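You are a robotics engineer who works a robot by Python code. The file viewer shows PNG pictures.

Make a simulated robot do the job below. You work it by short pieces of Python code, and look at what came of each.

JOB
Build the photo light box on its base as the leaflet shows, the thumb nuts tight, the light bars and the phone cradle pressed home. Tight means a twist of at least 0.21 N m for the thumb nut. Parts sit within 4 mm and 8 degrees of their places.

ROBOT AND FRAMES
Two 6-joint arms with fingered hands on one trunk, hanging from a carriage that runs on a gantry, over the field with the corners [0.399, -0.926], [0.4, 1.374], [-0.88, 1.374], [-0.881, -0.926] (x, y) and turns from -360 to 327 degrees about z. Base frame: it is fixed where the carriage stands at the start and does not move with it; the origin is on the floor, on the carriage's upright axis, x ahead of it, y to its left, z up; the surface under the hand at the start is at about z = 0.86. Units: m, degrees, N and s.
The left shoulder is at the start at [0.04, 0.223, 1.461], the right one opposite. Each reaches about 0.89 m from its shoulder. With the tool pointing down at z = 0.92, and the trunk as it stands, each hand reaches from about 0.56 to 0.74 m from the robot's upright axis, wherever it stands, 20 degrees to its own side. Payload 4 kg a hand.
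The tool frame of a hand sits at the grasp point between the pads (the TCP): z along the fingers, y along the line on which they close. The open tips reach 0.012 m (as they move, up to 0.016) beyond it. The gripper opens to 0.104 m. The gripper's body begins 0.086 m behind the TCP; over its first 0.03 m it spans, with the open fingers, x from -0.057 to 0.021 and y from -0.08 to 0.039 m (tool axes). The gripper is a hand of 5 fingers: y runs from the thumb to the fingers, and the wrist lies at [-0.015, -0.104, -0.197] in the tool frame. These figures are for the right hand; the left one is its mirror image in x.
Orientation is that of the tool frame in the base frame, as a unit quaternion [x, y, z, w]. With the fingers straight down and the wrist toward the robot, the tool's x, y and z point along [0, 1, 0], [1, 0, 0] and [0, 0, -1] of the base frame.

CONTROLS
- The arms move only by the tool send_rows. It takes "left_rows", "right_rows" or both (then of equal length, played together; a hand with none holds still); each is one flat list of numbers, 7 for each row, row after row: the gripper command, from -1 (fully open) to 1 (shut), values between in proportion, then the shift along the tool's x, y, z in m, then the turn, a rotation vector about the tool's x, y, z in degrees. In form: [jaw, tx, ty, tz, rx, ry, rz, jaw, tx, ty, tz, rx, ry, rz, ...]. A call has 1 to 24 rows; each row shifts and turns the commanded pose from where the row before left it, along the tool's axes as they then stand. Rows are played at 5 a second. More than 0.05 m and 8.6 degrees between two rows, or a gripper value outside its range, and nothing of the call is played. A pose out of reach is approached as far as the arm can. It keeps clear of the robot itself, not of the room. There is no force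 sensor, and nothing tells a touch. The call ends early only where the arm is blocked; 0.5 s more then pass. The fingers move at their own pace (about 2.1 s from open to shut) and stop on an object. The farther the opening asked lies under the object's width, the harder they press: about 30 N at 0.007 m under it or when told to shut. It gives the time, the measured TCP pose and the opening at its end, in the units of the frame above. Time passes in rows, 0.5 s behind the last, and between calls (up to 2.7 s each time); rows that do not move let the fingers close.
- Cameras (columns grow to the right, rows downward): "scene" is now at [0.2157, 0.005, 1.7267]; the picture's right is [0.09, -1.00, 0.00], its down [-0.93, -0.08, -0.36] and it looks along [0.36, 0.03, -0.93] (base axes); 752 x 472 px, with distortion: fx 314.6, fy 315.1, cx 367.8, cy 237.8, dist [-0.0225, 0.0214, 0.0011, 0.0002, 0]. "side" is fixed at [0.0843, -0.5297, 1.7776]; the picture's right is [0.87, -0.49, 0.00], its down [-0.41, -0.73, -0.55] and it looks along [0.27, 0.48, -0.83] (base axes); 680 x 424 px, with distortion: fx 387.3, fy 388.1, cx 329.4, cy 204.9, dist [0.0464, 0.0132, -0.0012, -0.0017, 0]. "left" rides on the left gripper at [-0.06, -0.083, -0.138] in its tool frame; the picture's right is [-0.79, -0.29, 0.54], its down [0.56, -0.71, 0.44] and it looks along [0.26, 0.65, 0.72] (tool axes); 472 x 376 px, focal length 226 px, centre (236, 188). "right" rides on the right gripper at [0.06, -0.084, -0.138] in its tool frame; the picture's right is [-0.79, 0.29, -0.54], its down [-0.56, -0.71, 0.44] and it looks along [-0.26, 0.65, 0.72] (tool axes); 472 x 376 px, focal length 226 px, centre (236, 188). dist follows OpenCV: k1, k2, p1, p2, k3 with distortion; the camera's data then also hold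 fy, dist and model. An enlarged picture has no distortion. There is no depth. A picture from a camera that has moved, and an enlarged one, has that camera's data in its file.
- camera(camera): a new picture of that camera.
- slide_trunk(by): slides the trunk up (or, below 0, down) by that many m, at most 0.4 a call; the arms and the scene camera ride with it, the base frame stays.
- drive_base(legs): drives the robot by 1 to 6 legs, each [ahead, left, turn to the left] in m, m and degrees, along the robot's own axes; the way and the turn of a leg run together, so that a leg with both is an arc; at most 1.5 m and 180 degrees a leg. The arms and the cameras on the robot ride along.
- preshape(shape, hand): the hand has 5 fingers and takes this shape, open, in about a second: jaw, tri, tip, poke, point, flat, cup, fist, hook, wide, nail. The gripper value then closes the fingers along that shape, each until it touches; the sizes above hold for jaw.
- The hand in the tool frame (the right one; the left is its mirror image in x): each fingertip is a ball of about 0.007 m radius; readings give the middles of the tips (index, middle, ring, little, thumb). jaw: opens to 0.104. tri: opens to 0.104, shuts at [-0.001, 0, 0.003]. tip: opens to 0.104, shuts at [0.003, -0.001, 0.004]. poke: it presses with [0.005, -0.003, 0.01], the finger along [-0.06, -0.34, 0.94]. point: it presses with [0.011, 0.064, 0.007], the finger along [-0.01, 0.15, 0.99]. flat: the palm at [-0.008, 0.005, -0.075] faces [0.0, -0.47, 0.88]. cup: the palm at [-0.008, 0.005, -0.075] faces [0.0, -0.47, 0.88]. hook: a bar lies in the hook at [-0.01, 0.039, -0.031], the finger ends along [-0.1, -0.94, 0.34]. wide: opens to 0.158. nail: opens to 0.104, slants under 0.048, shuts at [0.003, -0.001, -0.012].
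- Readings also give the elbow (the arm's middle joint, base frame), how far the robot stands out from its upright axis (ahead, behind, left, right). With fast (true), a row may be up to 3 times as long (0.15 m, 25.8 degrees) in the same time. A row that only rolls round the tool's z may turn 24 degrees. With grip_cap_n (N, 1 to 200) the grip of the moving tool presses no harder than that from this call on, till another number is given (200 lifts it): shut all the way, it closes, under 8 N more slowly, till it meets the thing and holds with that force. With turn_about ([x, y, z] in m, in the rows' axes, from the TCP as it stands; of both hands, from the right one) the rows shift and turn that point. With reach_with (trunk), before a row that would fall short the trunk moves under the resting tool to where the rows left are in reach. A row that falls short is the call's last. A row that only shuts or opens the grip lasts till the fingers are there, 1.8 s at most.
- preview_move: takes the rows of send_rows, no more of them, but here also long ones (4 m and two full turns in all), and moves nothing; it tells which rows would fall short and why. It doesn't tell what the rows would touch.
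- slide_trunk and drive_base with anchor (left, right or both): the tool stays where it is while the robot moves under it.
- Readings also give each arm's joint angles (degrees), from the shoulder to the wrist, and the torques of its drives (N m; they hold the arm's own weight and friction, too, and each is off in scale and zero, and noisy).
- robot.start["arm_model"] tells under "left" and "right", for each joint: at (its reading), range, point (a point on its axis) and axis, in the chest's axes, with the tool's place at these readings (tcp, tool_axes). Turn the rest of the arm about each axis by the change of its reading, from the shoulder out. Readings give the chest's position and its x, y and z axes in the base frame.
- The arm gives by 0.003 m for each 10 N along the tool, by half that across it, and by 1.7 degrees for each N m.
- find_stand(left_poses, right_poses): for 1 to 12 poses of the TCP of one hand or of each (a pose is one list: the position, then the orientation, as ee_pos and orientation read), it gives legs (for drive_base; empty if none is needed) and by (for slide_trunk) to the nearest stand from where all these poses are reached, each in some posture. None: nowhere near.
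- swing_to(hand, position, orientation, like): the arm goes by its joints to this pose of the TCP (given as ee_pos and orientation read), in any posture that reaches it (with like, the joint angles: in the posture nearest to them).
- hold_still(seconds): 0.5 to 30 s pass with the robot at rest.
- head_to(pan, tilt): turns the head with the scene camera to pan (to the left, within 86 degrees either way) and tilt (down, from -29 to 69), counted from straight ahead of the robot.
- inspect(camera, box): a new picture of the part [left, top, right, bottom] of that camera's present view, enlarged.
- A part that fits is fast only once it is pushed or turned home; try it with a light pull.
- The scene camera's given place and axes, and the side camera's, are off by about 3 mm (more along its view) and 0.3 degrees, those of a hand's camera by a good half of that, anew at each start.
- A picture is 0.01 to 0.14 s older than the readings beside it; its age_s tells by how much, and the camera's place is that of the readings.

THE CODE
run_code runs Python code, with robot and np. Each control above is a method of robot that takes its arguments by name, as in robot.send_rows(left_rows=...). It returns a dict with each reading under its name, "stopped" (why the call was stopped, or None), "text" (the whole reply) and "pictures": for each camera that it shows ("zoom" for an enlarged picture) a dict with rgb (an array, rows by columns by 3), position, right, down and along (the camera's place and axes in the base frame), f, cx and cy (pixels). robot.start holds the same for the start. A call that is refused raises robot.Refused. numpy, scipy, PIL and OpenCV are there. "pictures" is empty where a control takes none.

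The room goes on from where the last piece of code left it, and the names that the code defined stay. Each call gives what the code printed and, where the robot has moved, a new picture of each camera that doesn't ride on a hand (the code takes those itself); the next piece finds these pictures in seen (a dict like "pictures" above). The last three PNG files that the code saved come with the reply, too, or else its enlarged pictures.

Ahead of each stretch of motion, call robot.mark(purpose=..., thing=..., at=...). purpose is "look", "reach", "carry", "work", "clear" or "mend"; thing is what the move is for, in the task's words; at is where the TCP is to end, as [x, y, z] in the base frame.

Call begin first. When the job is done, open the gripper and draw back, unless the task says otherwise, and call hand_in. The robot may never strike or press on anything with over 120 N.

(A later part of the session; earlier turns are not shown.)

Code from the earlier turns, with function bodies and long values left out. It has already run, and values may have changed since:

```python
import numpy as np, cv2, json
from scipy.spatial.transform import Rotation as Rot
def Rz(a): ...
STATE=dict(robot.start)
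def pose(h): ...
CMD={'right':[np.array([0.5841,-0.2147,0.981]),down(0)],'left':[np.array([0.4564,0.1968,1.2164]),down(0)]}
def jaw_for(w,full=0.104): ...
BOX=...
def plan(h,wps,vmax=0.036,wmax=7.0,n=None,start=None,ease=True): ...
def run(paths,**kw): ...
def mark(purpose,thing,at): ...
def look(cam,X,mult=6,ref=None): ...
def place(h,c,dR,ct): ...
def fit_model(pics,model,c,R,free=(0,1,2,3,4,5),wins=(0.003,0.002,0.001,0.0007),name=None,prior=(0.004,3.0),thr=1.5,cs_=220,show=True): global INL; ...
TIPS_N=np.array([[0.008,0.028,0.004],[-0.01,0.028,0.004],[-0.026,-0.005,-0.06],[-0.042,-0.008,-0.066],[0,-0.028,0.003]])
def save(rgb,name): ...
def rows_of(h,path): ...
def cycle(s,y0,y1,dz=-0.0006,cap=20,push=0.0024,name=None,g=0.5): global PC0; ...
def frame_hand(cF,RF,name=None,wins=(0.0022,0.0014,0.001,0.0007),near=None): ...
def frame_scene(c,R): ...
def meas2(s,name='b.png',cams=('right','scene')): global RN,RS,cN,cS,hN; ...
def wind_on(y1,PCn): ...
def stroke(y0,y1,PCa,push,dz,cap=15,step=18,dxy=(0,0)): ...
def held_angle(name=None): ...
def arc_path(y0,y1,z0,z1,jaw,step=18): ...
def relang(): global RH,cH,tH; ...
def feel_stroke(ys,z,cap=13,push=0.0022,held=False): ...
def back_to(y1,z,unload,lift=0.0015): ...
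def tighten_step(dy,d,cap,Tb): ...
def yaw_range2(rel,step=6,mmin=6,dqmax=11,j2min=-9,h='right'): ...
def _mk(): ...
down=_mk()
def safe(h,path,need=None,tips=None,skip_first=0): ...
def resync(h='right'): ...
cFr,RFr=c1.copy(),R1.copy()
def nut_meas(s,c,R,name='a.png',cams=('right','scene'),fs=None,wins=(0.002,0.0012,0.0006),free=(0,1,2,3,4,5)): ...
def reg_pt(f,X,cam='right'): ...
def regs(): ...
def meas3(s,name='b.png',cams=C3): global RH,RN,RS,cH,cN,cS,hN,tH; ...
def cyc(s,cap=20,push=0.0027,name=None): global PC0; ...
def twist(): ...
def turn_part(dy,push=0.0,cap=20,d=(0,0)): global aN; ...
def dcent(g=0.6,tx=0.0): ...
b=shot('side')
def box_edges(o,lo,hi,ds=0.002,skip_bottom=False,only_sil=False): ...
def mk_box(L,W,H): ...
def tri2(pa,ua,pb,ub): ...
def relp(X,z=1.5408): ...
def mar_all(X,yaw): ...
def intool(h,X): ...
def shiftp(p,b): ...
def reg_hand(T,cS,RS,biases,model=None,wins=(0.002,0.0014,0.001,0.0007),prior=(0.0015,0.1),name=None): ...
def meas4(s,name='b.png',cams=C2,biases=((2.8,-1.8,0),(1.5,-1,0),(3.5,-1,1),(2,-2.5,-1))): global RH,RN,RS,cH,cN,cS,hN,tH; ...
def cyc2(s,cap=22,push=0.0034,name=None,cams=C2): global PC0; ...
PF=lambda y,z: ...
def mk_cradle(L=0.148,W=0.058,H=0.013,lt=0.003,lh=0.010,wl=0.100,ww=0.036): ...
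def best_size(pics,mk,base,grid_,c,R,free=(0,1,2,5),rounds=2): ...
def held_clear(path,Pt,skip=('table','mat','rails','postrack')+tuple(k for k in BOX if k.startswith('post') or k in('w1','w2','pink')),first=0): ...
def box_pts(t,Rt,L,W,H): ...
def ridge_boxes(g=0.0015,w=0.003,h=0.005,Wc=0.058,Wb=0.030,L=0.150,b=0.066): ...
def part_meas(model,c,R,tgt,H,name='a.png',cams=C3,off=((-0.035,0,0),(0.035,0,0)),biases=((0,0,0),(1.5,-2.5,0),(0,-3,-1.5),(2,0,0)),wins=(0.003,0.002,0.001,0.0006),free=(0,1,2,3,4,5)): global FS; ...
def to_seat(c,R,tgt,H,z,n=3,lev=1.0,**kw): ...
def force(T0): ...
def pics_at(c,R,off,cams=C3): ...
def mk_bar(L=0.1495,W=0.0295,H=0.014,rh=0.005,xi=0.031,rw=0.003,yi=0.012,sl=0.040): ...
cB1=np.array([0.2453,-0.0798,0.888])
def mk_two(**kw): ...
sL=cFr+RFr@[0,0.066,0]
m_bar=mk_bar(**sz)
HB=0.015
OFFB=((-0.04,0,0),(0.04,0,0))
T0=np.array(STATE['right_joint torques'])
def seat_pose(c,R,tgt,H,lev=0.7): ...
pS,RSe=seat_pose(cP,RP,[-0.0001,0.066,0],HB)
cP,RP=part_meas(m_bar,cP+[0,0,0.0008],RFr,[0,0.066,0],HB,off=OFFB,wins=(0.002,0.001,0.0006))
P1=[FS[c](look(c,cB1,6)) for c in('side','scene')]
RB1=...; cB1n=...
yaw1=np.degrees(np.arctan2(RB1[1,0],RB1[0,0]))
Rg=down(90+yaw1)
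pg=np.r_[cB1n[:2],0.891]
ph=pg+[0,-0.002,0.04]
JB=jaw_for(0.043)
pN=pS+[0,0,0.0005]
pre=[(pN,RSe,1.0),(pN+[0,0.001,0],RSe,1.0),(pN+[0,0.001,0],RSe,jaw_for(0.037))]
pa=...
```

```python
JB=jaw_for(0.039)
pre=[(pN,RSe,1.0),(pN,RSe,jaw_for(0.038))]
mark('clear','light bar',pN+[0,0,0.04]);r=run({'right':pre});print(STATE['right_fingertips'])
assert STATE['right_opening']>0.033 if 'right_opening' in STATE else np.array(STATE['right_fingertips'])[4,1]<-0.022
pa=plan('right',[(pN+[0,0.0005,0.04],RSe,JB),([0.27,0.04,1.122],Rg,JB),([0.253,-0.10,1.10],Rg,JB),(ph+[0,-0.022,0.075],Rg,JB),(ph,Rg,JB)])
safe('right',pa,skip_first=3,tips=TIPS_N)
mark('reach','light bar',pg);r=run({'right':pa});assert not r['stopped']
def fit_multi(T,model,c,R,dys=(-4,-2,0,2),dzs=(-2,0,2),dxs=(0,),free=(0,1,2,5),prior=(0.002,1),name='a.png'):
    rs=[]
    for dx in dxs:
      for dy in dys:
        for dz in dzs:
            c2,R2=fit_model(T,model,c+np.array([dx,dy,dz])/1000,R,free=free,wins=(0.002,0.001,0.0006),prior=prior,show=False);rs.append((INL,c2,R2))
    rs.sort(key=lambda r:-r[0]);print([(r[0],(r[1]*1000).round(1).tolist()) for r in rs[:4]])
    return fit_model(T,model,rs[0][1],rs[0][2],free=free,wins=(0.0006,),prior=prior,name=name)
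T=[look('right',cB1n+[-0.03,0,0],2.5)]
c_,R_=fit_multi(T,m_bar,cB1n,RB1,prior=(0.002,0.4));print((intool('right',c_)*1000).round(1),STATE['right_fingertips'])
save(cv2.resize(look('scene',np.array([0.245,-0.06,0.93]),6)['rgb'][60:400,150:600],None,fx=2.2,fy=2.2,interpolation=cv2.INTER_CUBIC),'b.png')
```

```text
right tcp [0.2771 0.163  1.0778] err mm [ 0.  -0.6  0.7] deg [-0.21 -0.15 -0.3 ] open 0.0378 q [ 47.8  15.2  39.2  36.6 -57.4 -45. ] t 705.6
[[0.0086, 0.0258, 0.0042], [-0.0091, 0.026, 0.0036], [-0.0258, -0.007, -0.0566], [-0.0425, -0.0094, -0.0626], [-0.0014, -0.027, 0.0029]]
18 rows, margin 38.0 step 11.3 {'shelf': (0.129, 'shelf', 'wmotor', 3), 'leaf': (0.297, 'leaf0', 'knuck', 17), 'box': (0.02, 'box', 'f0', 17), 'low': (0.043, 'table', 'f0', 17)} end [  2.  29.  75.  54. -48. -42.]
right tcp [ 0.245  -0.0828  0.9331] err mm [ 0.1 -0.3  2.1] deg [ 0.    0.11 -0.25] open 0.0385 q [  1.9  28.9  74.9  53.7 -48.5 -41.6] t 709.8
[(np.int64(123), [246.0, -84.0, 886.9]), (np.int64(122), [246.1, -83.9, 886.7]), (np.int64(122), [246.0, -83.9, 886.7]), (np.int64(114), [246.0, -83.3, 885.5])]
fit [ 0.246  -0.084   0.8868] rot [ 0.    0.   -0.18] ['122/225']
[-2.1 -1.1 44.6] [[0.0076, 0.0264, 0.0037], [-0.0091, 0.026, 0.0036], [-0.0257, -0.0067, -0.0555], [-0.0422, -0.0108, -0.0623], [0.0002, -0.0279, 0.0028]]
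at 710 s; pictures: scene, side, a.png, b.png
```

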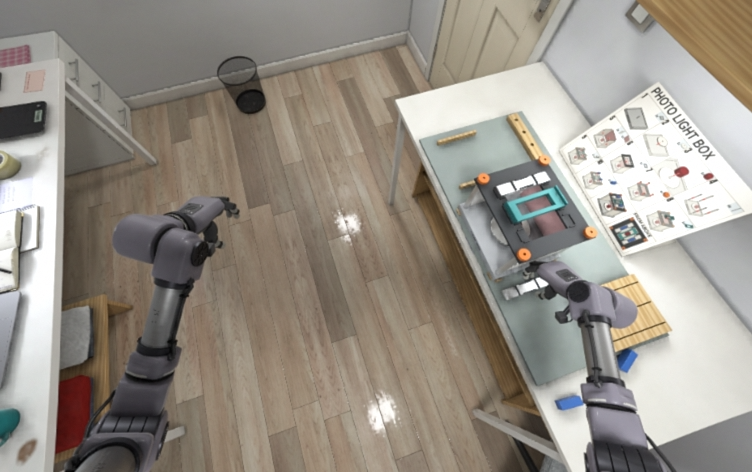

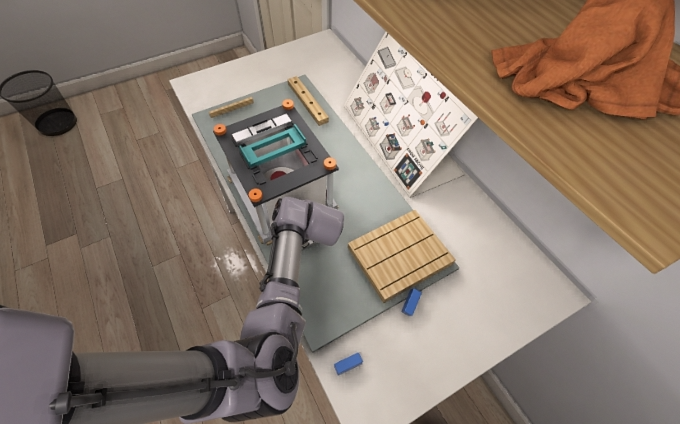

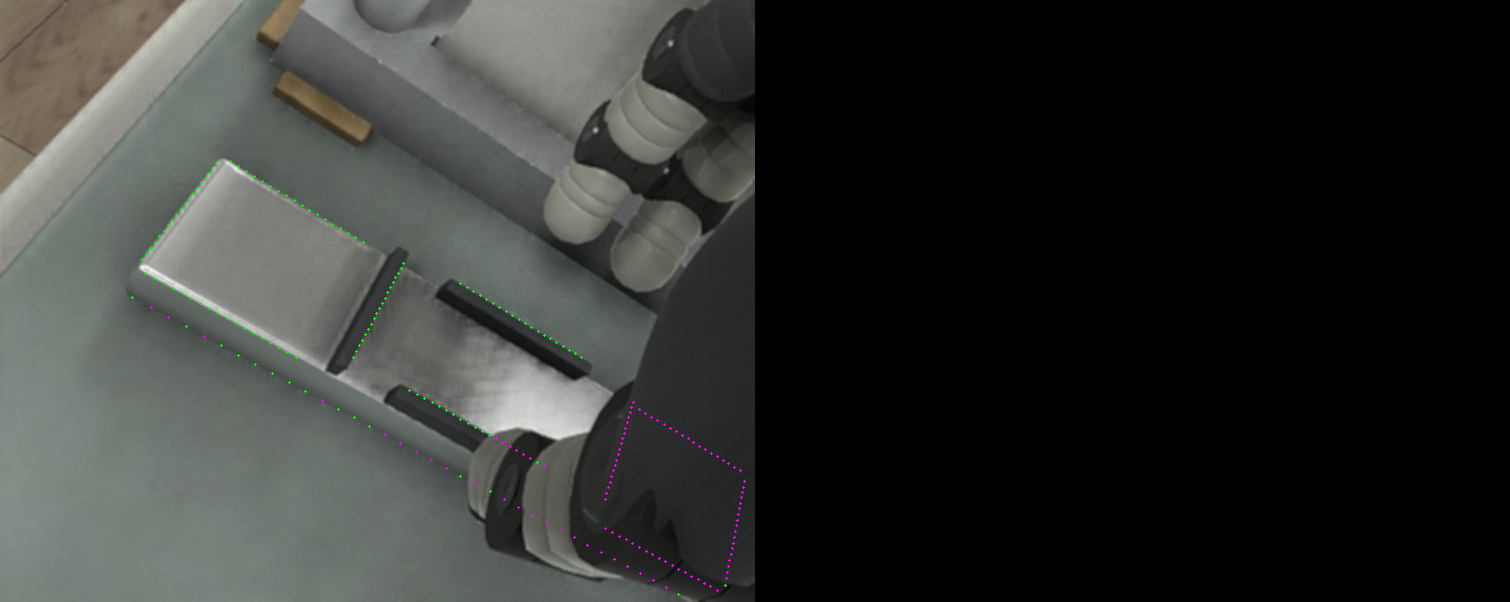

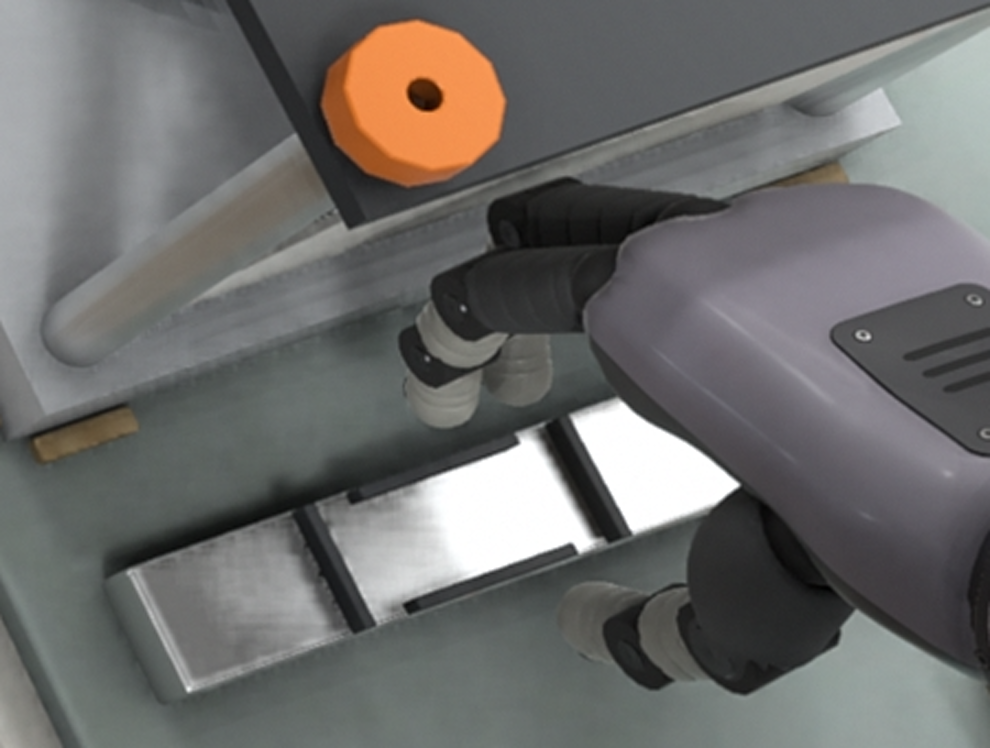

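```python
p0,R0_=CMD['right'];p1=p0+R0_@np.array([-0.0013,0.0003,0.039])
pa=plan('right',[(p1,R0_,JB)],n=4);safe('right',pa)
mark('reach','light bar',p1);r=run({'right':pa});e=pose('right')[0]-p1
assert e[2]<0.0036,e
r=run({'right':[(p1,R0_,1.0)]},grip_cap_n=18)
pt,Rt=pose('right');T=[look('right',pt+[-0.025,0,-0.005],2.0)]
cBh,RBh=fit_multi(T,m_bar,pt+Rt@[0,-0.002,0.0045],RB1,dys=(-2,0,2),free=(0,1,2,3,4,5),prior=(0.002,1));print((intool('right',cBh)*1000).round(1),STATE['right_fingertips'])
```

```text
4 rows, margin 49.1 step 4.5 {'shelf': (0.277, 'shelf', 'wmotor', 0), 'leaf': (0.284, 'leaf0', 'knuck', 3), 'box': (0.02, 'box', 'f0', 0), 'low': (0.004, 'table', 'f0', 3)} end [  7.  26.  63.  57. -45. -51.]
right tcp [ 0.2464 -0.0822  0.8941] err mm [0.2 0.  2.1] deg [ 0.    0.23 -0.25] open 0.0385 q [  6.4  26.3  63.6  56.8 -45.2 -50.7] t 711.0
right tcp [ 0.2463 -0.0822  0.894 ] err mm [0.1 0.  2. ] deg [ 0.    0.11 -0.25] open 0.027 q [  6.3  26.3  63.7  56.7 -45.2 -50.6] t 712.1
[(np.int64(138), [247.1, -86.3, 889.3]), (np.int64(137), [247.1, -86.3, 889.3]), (np.int64(137), [247.1, -86.3, 889.3]), (np.int64(136), [247.1, -86.3, 889.3])]
fit [ 0.2471 -0.0864  0.8894] rot [-1.01  0.11 -0.37] ['138/225']
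[ 0.2 -2.6  6.1] [[0.0068, 0.0205, 0.0047], [-0.0109, 0.02, 0.0037], [-0.0261, -0.0068, -0.0555], [-0.0417, -0.0088, -0.063], [-0.0005, -0.0203, 0.0026]]
at 712 s; pictures: scene, side, a.png
```

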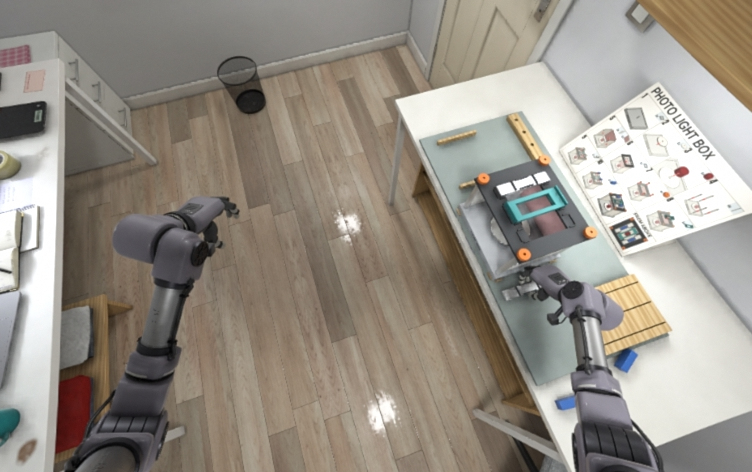

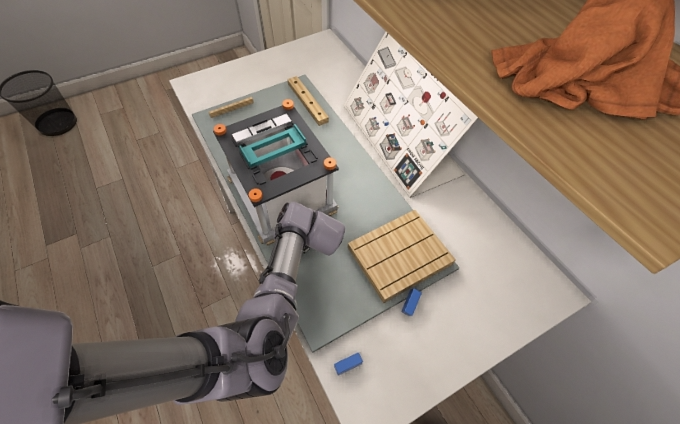

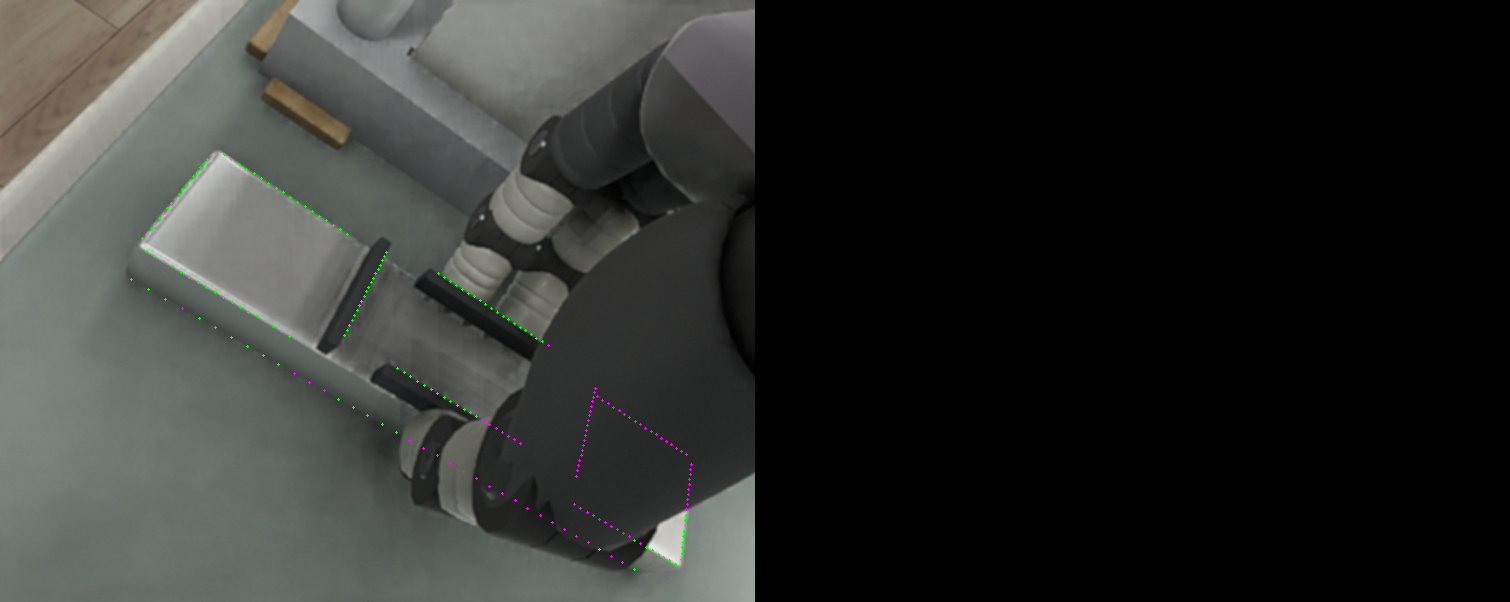

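```python
tB=intool('right',cBh);RtB=pose('right')[1].T@RBh
p0,R0_=CMD['right'];Rg=Rz(0.3)@R0_;sR=cFr+RFr@[0,-0.066,0]
ph=sR+[0,0,HB+0.013]-Rg@tB-[0,0.0025,0.001]
pa=plan('right',[(p0+[0,-0.008,0.03],R0_),([0.252,-0.108,1.01],R0_),([0.262,-0.085,1.118],Rg),([ph[0],ph[1]-0.012,1.118],Rg),(ph,Rg)],vmax=0.032)
safe('right',pa,need={'box':0.005});hc=held_clear(pa,box_pts(tB,RtB,0.15,0.03,0.016));print(hc);print(robot.preview_move(right_rows=rows_of('right',pa))['text'][:100])
print([w[0].round(3).tolist() for w in pa])
assert hc[0]>0.008 and len(pa)<=24
mark('carry','light bar',ph);r=run({'right':pa});assert not r['stopped']
pt,Rt=pose('right');print(STATE['right_fingertips'])
cP,RP=part_meas(m_bar,pt+Rt@tB+[0,0.0025,0],Rt@RtB,[0,-0.066,0],HB,off=OFFB)
```

```text
18 rows, margin 38.4 step 8.4 {'shelf': (0.128, 'shelf', 'wmotor', 13), 'leaf': (0.285, 'leaf0', 'knuck', 0), 'box': (0.014, 'partCr', 'f0', 17), 'low': (0.005, 'table', 'f0', 0)} end [ 21.  28.  80.  44. -70. -29.]
(0.0109, 'top', 17)
every row is in reach
right fingertips at the last pose, as now bent (base frame): [[0.269, 0.054, 1
[[0.246, -0.083, 0.894], [0.246, -0.085, 0.902], [0.246, -0.089, 0.916], [0.247, -0.094, 0.935], [0.248, -0.101, 0.962], [0.251, -0.107, 0.992], [0.253, -0.108, 1.02], [0.255, -0.105, 1.054], [0.257, -0.099, 1.088], [0.26, -0.091, 1.112], [0.263, -0.081, 1.118], [0.267, -0.055, 1.118], [0.272, -0.019, 1.118], [0.276, 0.011, 1.118], [0.277, 0.025, 1.117], [0.277, 0.031, 1.106], [0.277, 0.034, 1.094], [0.277, 0.034, 1.09]]
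right tcp [0.276  0.0338 1.0924] err mm [-0.5 -0.2  2.1] deg [-0.11 -0.   -0.21] open 0.0247 q [ 21.   27.8  80.6  43.9 -69.9 -29.2] t 716.2
[[0.0061, 0.0194, 0.0026], [-0.0109, 0.02, 0.0037], [-0.0273, -0.0051, -0.0663], [-0.0426, -0.0074, -0.0703], [-0.0003, -0.0191, 0.0029]]
  hand camera off by [-0.7 -2.8 -0.9] [-0.09  0.02 -0.26] inl 348
  camera off by [ 0.1 -0.9 -2.2] [ 0.04 -0.02 -0.22]
  camera off by [ 0.1  1.  -1.5] [ 0.04  0.04 -0.18]
fit [0.2757 0.0349 1.0873] rot [-1.28  0.45 -0.64] ['126/225', '97/225', '163/225', '121/225']
bottom - seat mm [-0.71  0.58 15.13] rot deg [-1.28  0.45 -0.52]
at 716 s; pictures: scene, side, a.png
```

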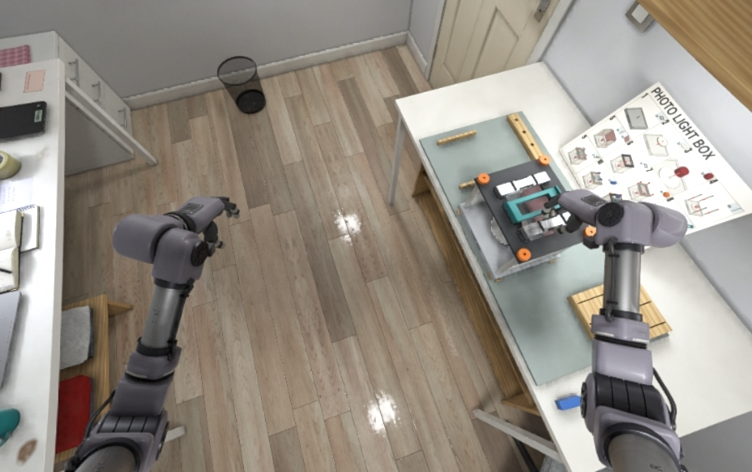

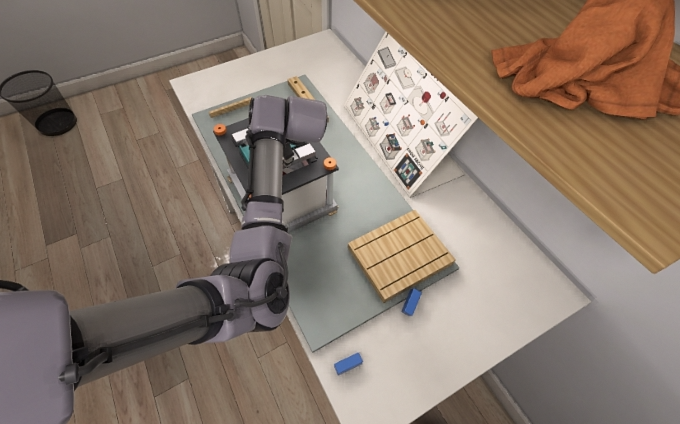

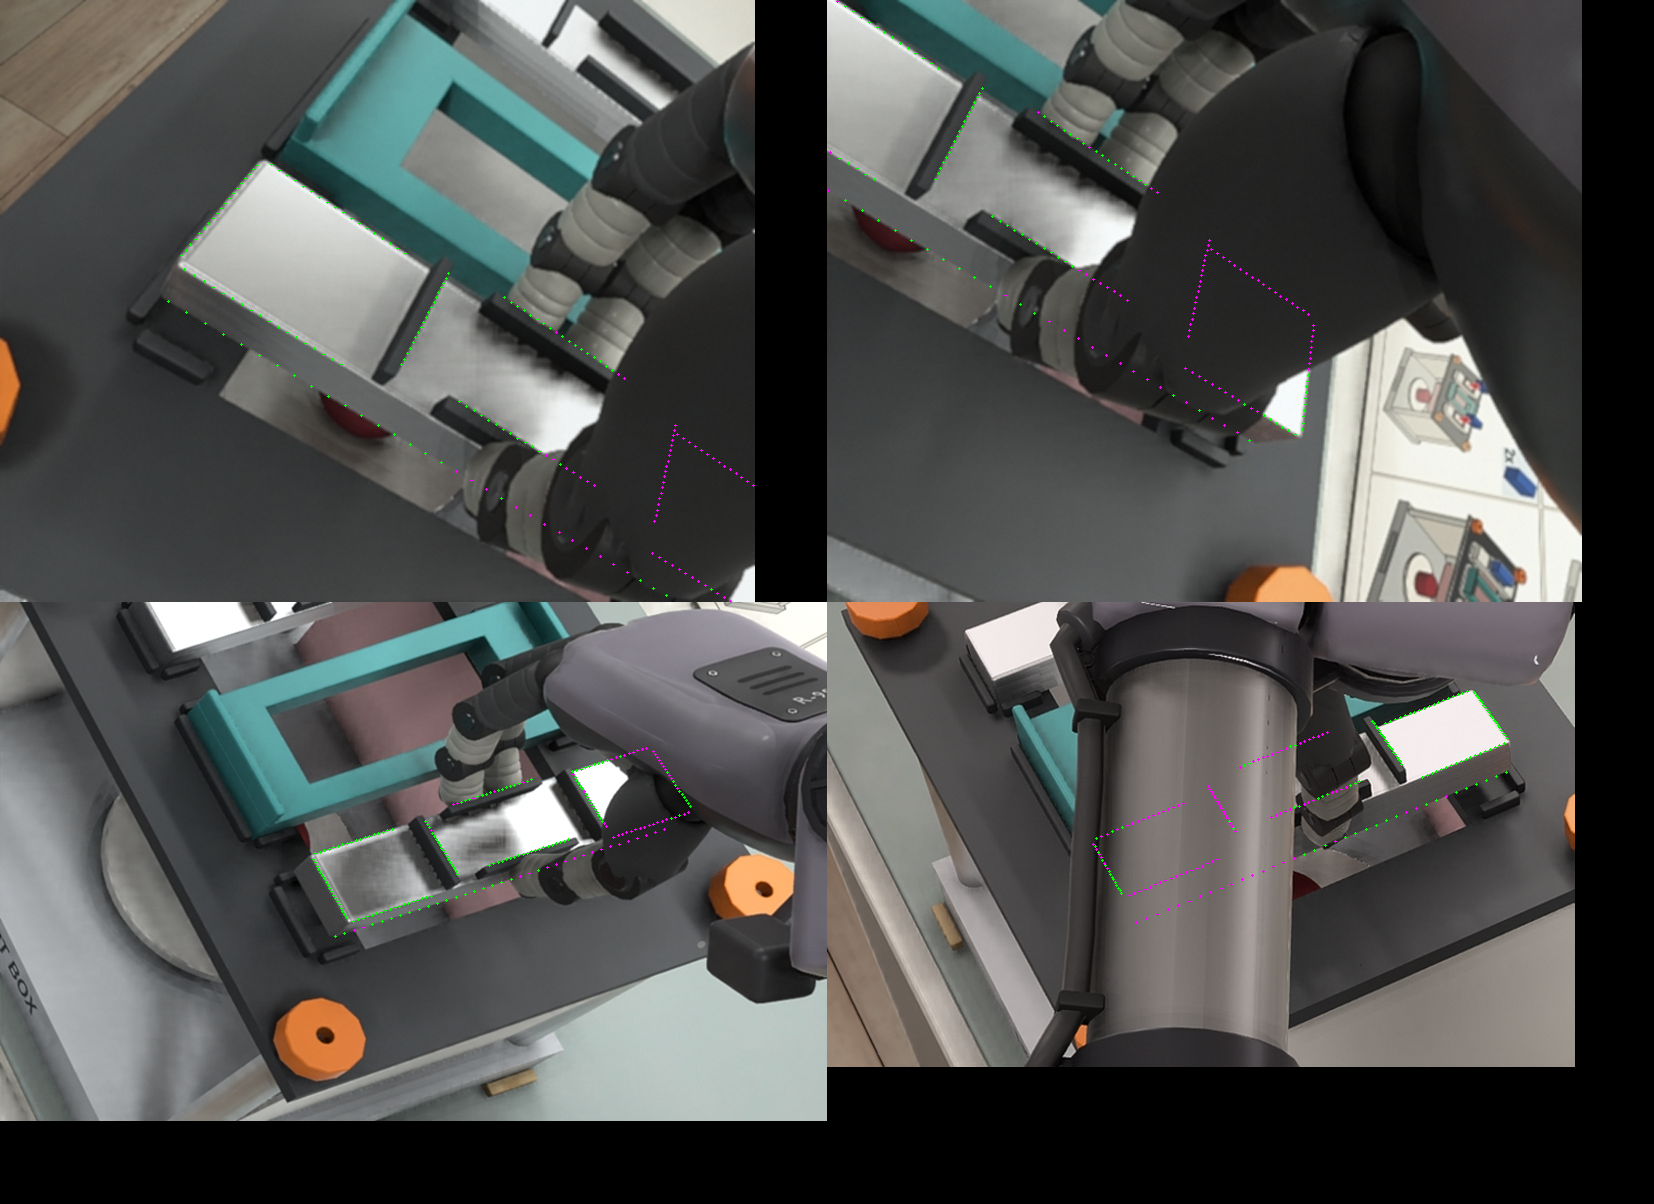

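```python
mark('carry','light bar',CMD['right'][0]-[0,0,0.015]);cE,RE=to_seat(cP,RP,[-0.0003,-0.066,0],HB,7.0,lev=0.9)
cP,RP=part_meas(m_bar,cE,RE,[0,-0.066,0],HB,off=OFFB,wins=(0.002,0.001,0.0006),name='b.png');T0=np.array(STATE['right_joint torques']);print(T0)
b=RFr.T@(cP-RP[:,2]*HB-sR);assert np.abs(b[:2]).max()<0.0012 and INL>380,INL
pS,RSe=seat_pose(cP,RP,[-0.0001,-0.066,0],HB)
pa=[(pS+[0,0,z/1000],RSe,1.0) for z in(5.5,3,0.5,-2,-4.5,-6.5)]
mark('work','light bar',pS);r=run({'right':pa});print(STATE['right_joint torques'],STATE['right_fingertips']);force(T0)
cP,RP=part_meas(m_bar,sR+[0,0,HB+0.0006],RFr,[0,-0.066,0],HB,off=OFFB,wins=(0.002,0.001,0.0006))
```

```text
right tcp [0.2763 0.0326 1.0839] err mm [-0.5 -0.5  1.7] deg [-0.35 -0.06 -0.05] open 0.0242 q [ 20.   28.1  80.   45.2 -67.8 -30.9] t 717.3
  hand camera off by [ 0.4 -2.7 -0.9] [-0.24  0.1  -0.3 ] inl 356
  camera off by [ 0.1 -0.8 -2.3] [ 0.03 -0.04 -0.24]
  camera off by [ 0.1  1.1 -1.7] [ 0.04  0.02 -0.19]
fit [0.2764 0.0324 1.0791] rot [ 0.12 -0.26 -2.23] ['122/225', '105/225', '159/225', '110/225']
bottom - seat mm [ 0.2  -1.51  6.87] rot deg [ 0.12 -0.26 -2.11]
[13.91  8.08  0.11  6.61 -0.46  0.63  0.03]
Traceback (most recent call last):
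  File "code337", line 3, in <module>
    b=RFr.T@(cP-RP[:,2]*HB-sR);assert np.abs(b[:2]).max()<0.0012 and INL>380,INL
                                      ^^^^^^^^^^^^^^^^^^^^^^^^^^^^^^^^^^^^^^
AssertionError: 496
at 717 s; pictures: scene, side, b.png
```

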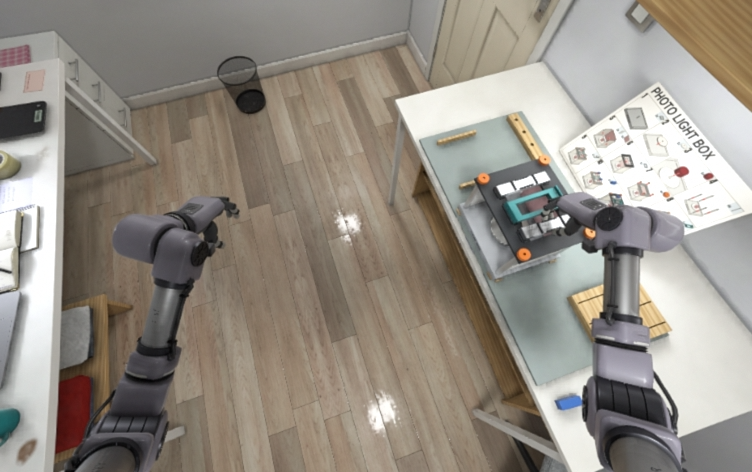

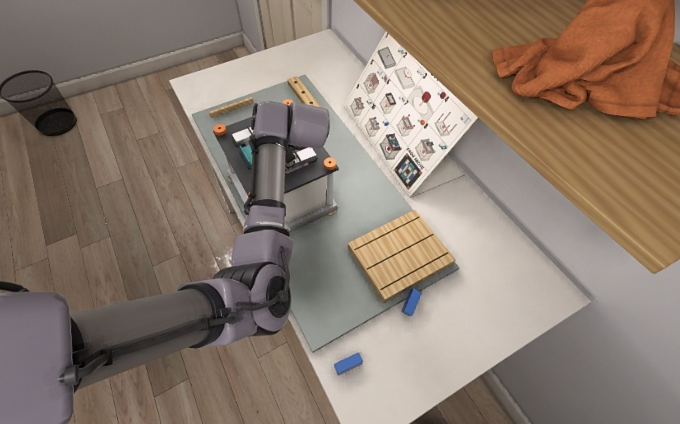

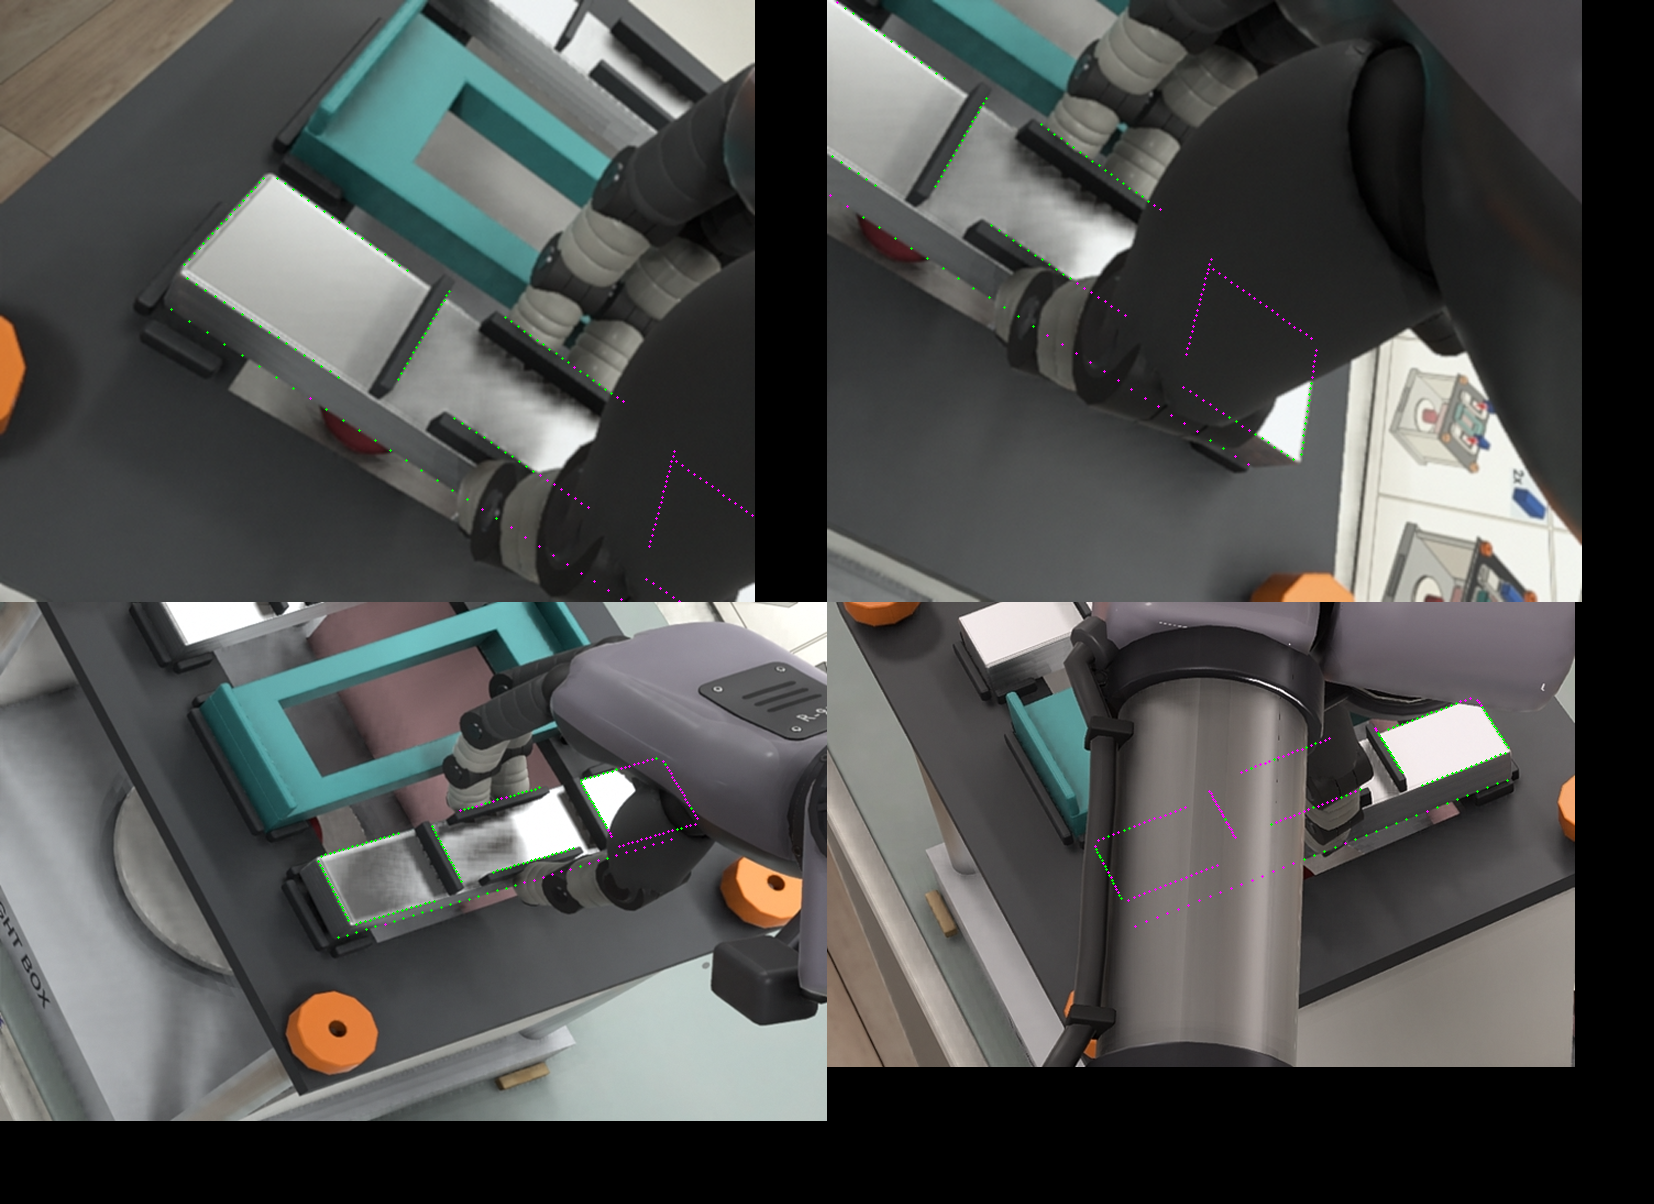

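```python
print(STATE['right_fingertips'])
cE,RE=to_seat(cP,RP,[-0.0002,-0.066,0],HB,6.3,lev=0.5,n=2)
cP,RP=part_meas(m_bar,cE,RE,[0,-0.066,0],HB,off=OFFB,wins=(0.002,0.001,0.0006),name='b.png');T0=np.array(STATE['right_joint torques']);print(T0,STATE['right_fingertips'])
```

```text
[[0.0061, 0.0194, 0.0026], [-0.0103, 0.0187, 0.0042], [-0.0268, -0.004, -0.0668], [-0.0427, -0.0068, -0.0712], [0.0014, -0.0188, 0.0034]]
right tcp [0.2765 0.0345 1.0822] err mm [ 0.1 -0.1  0.6] deg [-0.18  0.02  0.14] open 0.0242 q [ 20.9  28.   78.8  46.5 -68.5 -33.7] t 718.1
  hand camera off by [ 0.4 -2.  -0.6] [-0.06  0.14 -0.38] inl 341
  camera off by [ 0.1 -0.9 -2.2] [ 0.05 -0.04 -0.24]
  camera off by [ 0.1  1.1 -1.6] [ 0.03  0.03 -0.19]
fit [0.2757 0.0342 1.078 ] rot [-0.02 -0.22  0.03] ['125/225', '102/225', '166/225', '99/225']
bottom - seat mm [-0.6   0.25  5.76] rot deg [-0.02 -0.22  0.15]
[14.47  8.67 -0.13  7.01 -0.3   0.6  -0.02] [[0.0061, 0.0194, 0.0026], [-0.0103, 0.0187, 0.0042], [-0.0268, -0.004, -0.0668], [-0.0427, -0.0068, -0.0712], [0.0014, -0.0188, 0.0034]]
at 718 s; pictures: scene, side, b.png
```

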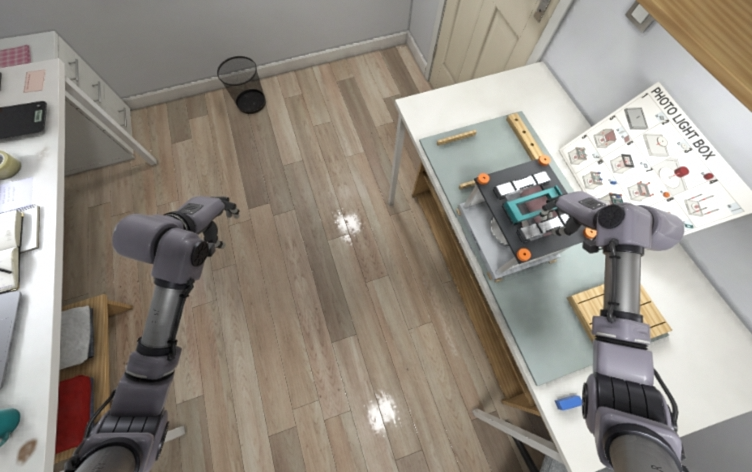

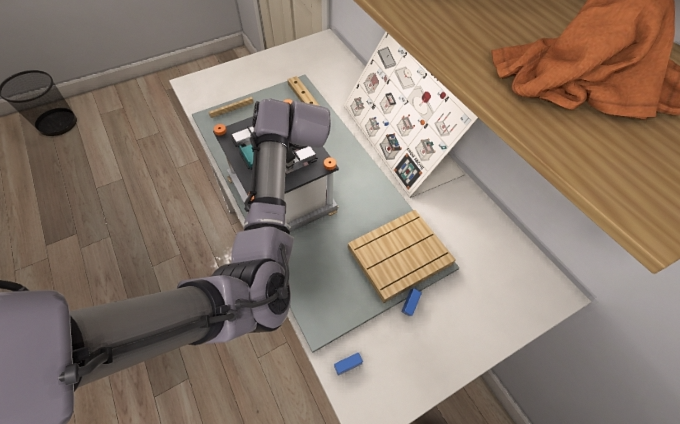

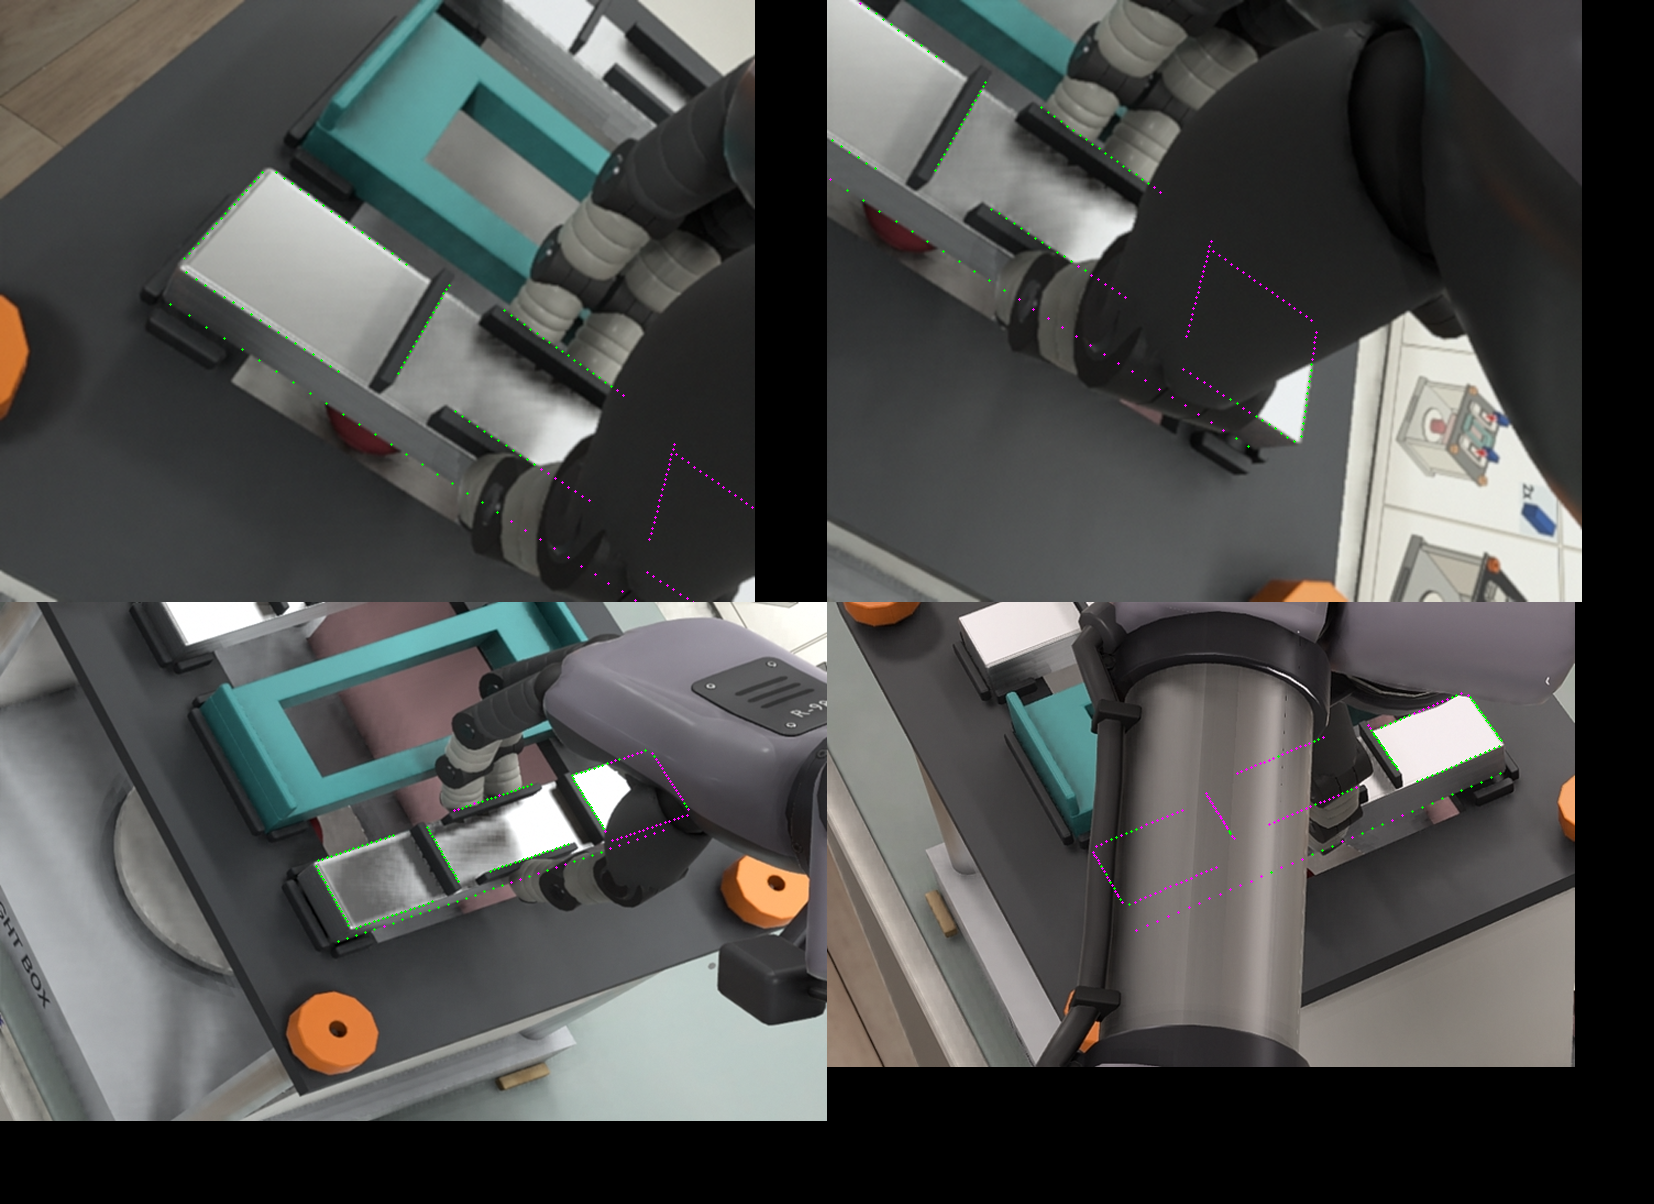

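```python
pS,RSe=seat_pose(cP,RP,[-0.0002,-0.066,0],HB)
pa=[(pS+[0,0,z/1000],RSe,1.0) for z in(4.5,2.5,0.3,-2,-4.5,-6.5)]
mark('work','light bar',pS);r=run({'right':pa});print(STATE['right_joint torques'],STATE['right_fingertips']);force(T0)
cP,RP=part_meas(m_bar,sR+[0,0,HB+0.0006],RFr,[0,-0.066,0],HB,off=OFFB,wins=(0.002,0.001,0.0006))
```

```text
right tcp [0.2798 0.0347 1.0765] err mm [2.9 0.3 7.1] deg [ 0.04 -0.36  0.28] open 0.0242 q [ 20.9  27.7  77.8  46.6 -67.6 -34.5] t 719.6
[8.52, 5.82, -0.76, 3.09, -0.63, 0.56, -0.15] [[0.007, 0.0176, 0.003], [-0.0099, 0.0174, 0.002], [-0.0268, -0.004, -0.0668], [-0.0427, -0.0068, -0.0712], [0.0013, -0.0187, 0.0018]]
force [  2.7   4.1 -14.1] twist -0.078 +- 0.078
  hand camera off by [-0.2 -2.7 -0.7] [-0.1   0.09 -0.22] inl 333
  camera off by [ 0.4 -0.8 -2.2] [ 0.05 -0.03 -0.25]
  camera off by [ 0.2  1.2 -1.7] [ 0.04  0.03 -0.19]
fit [0.277  0.0348 1.0731] rot [-0.76  0.33  0.84] ['110/225', '62/225', '133/225', '37/225']
bottom - seat mm [0.61 0.62 0.93] rot deg [-0.76  0.33  0.95]
at 720 s; pictures: scene, side, a.png
```

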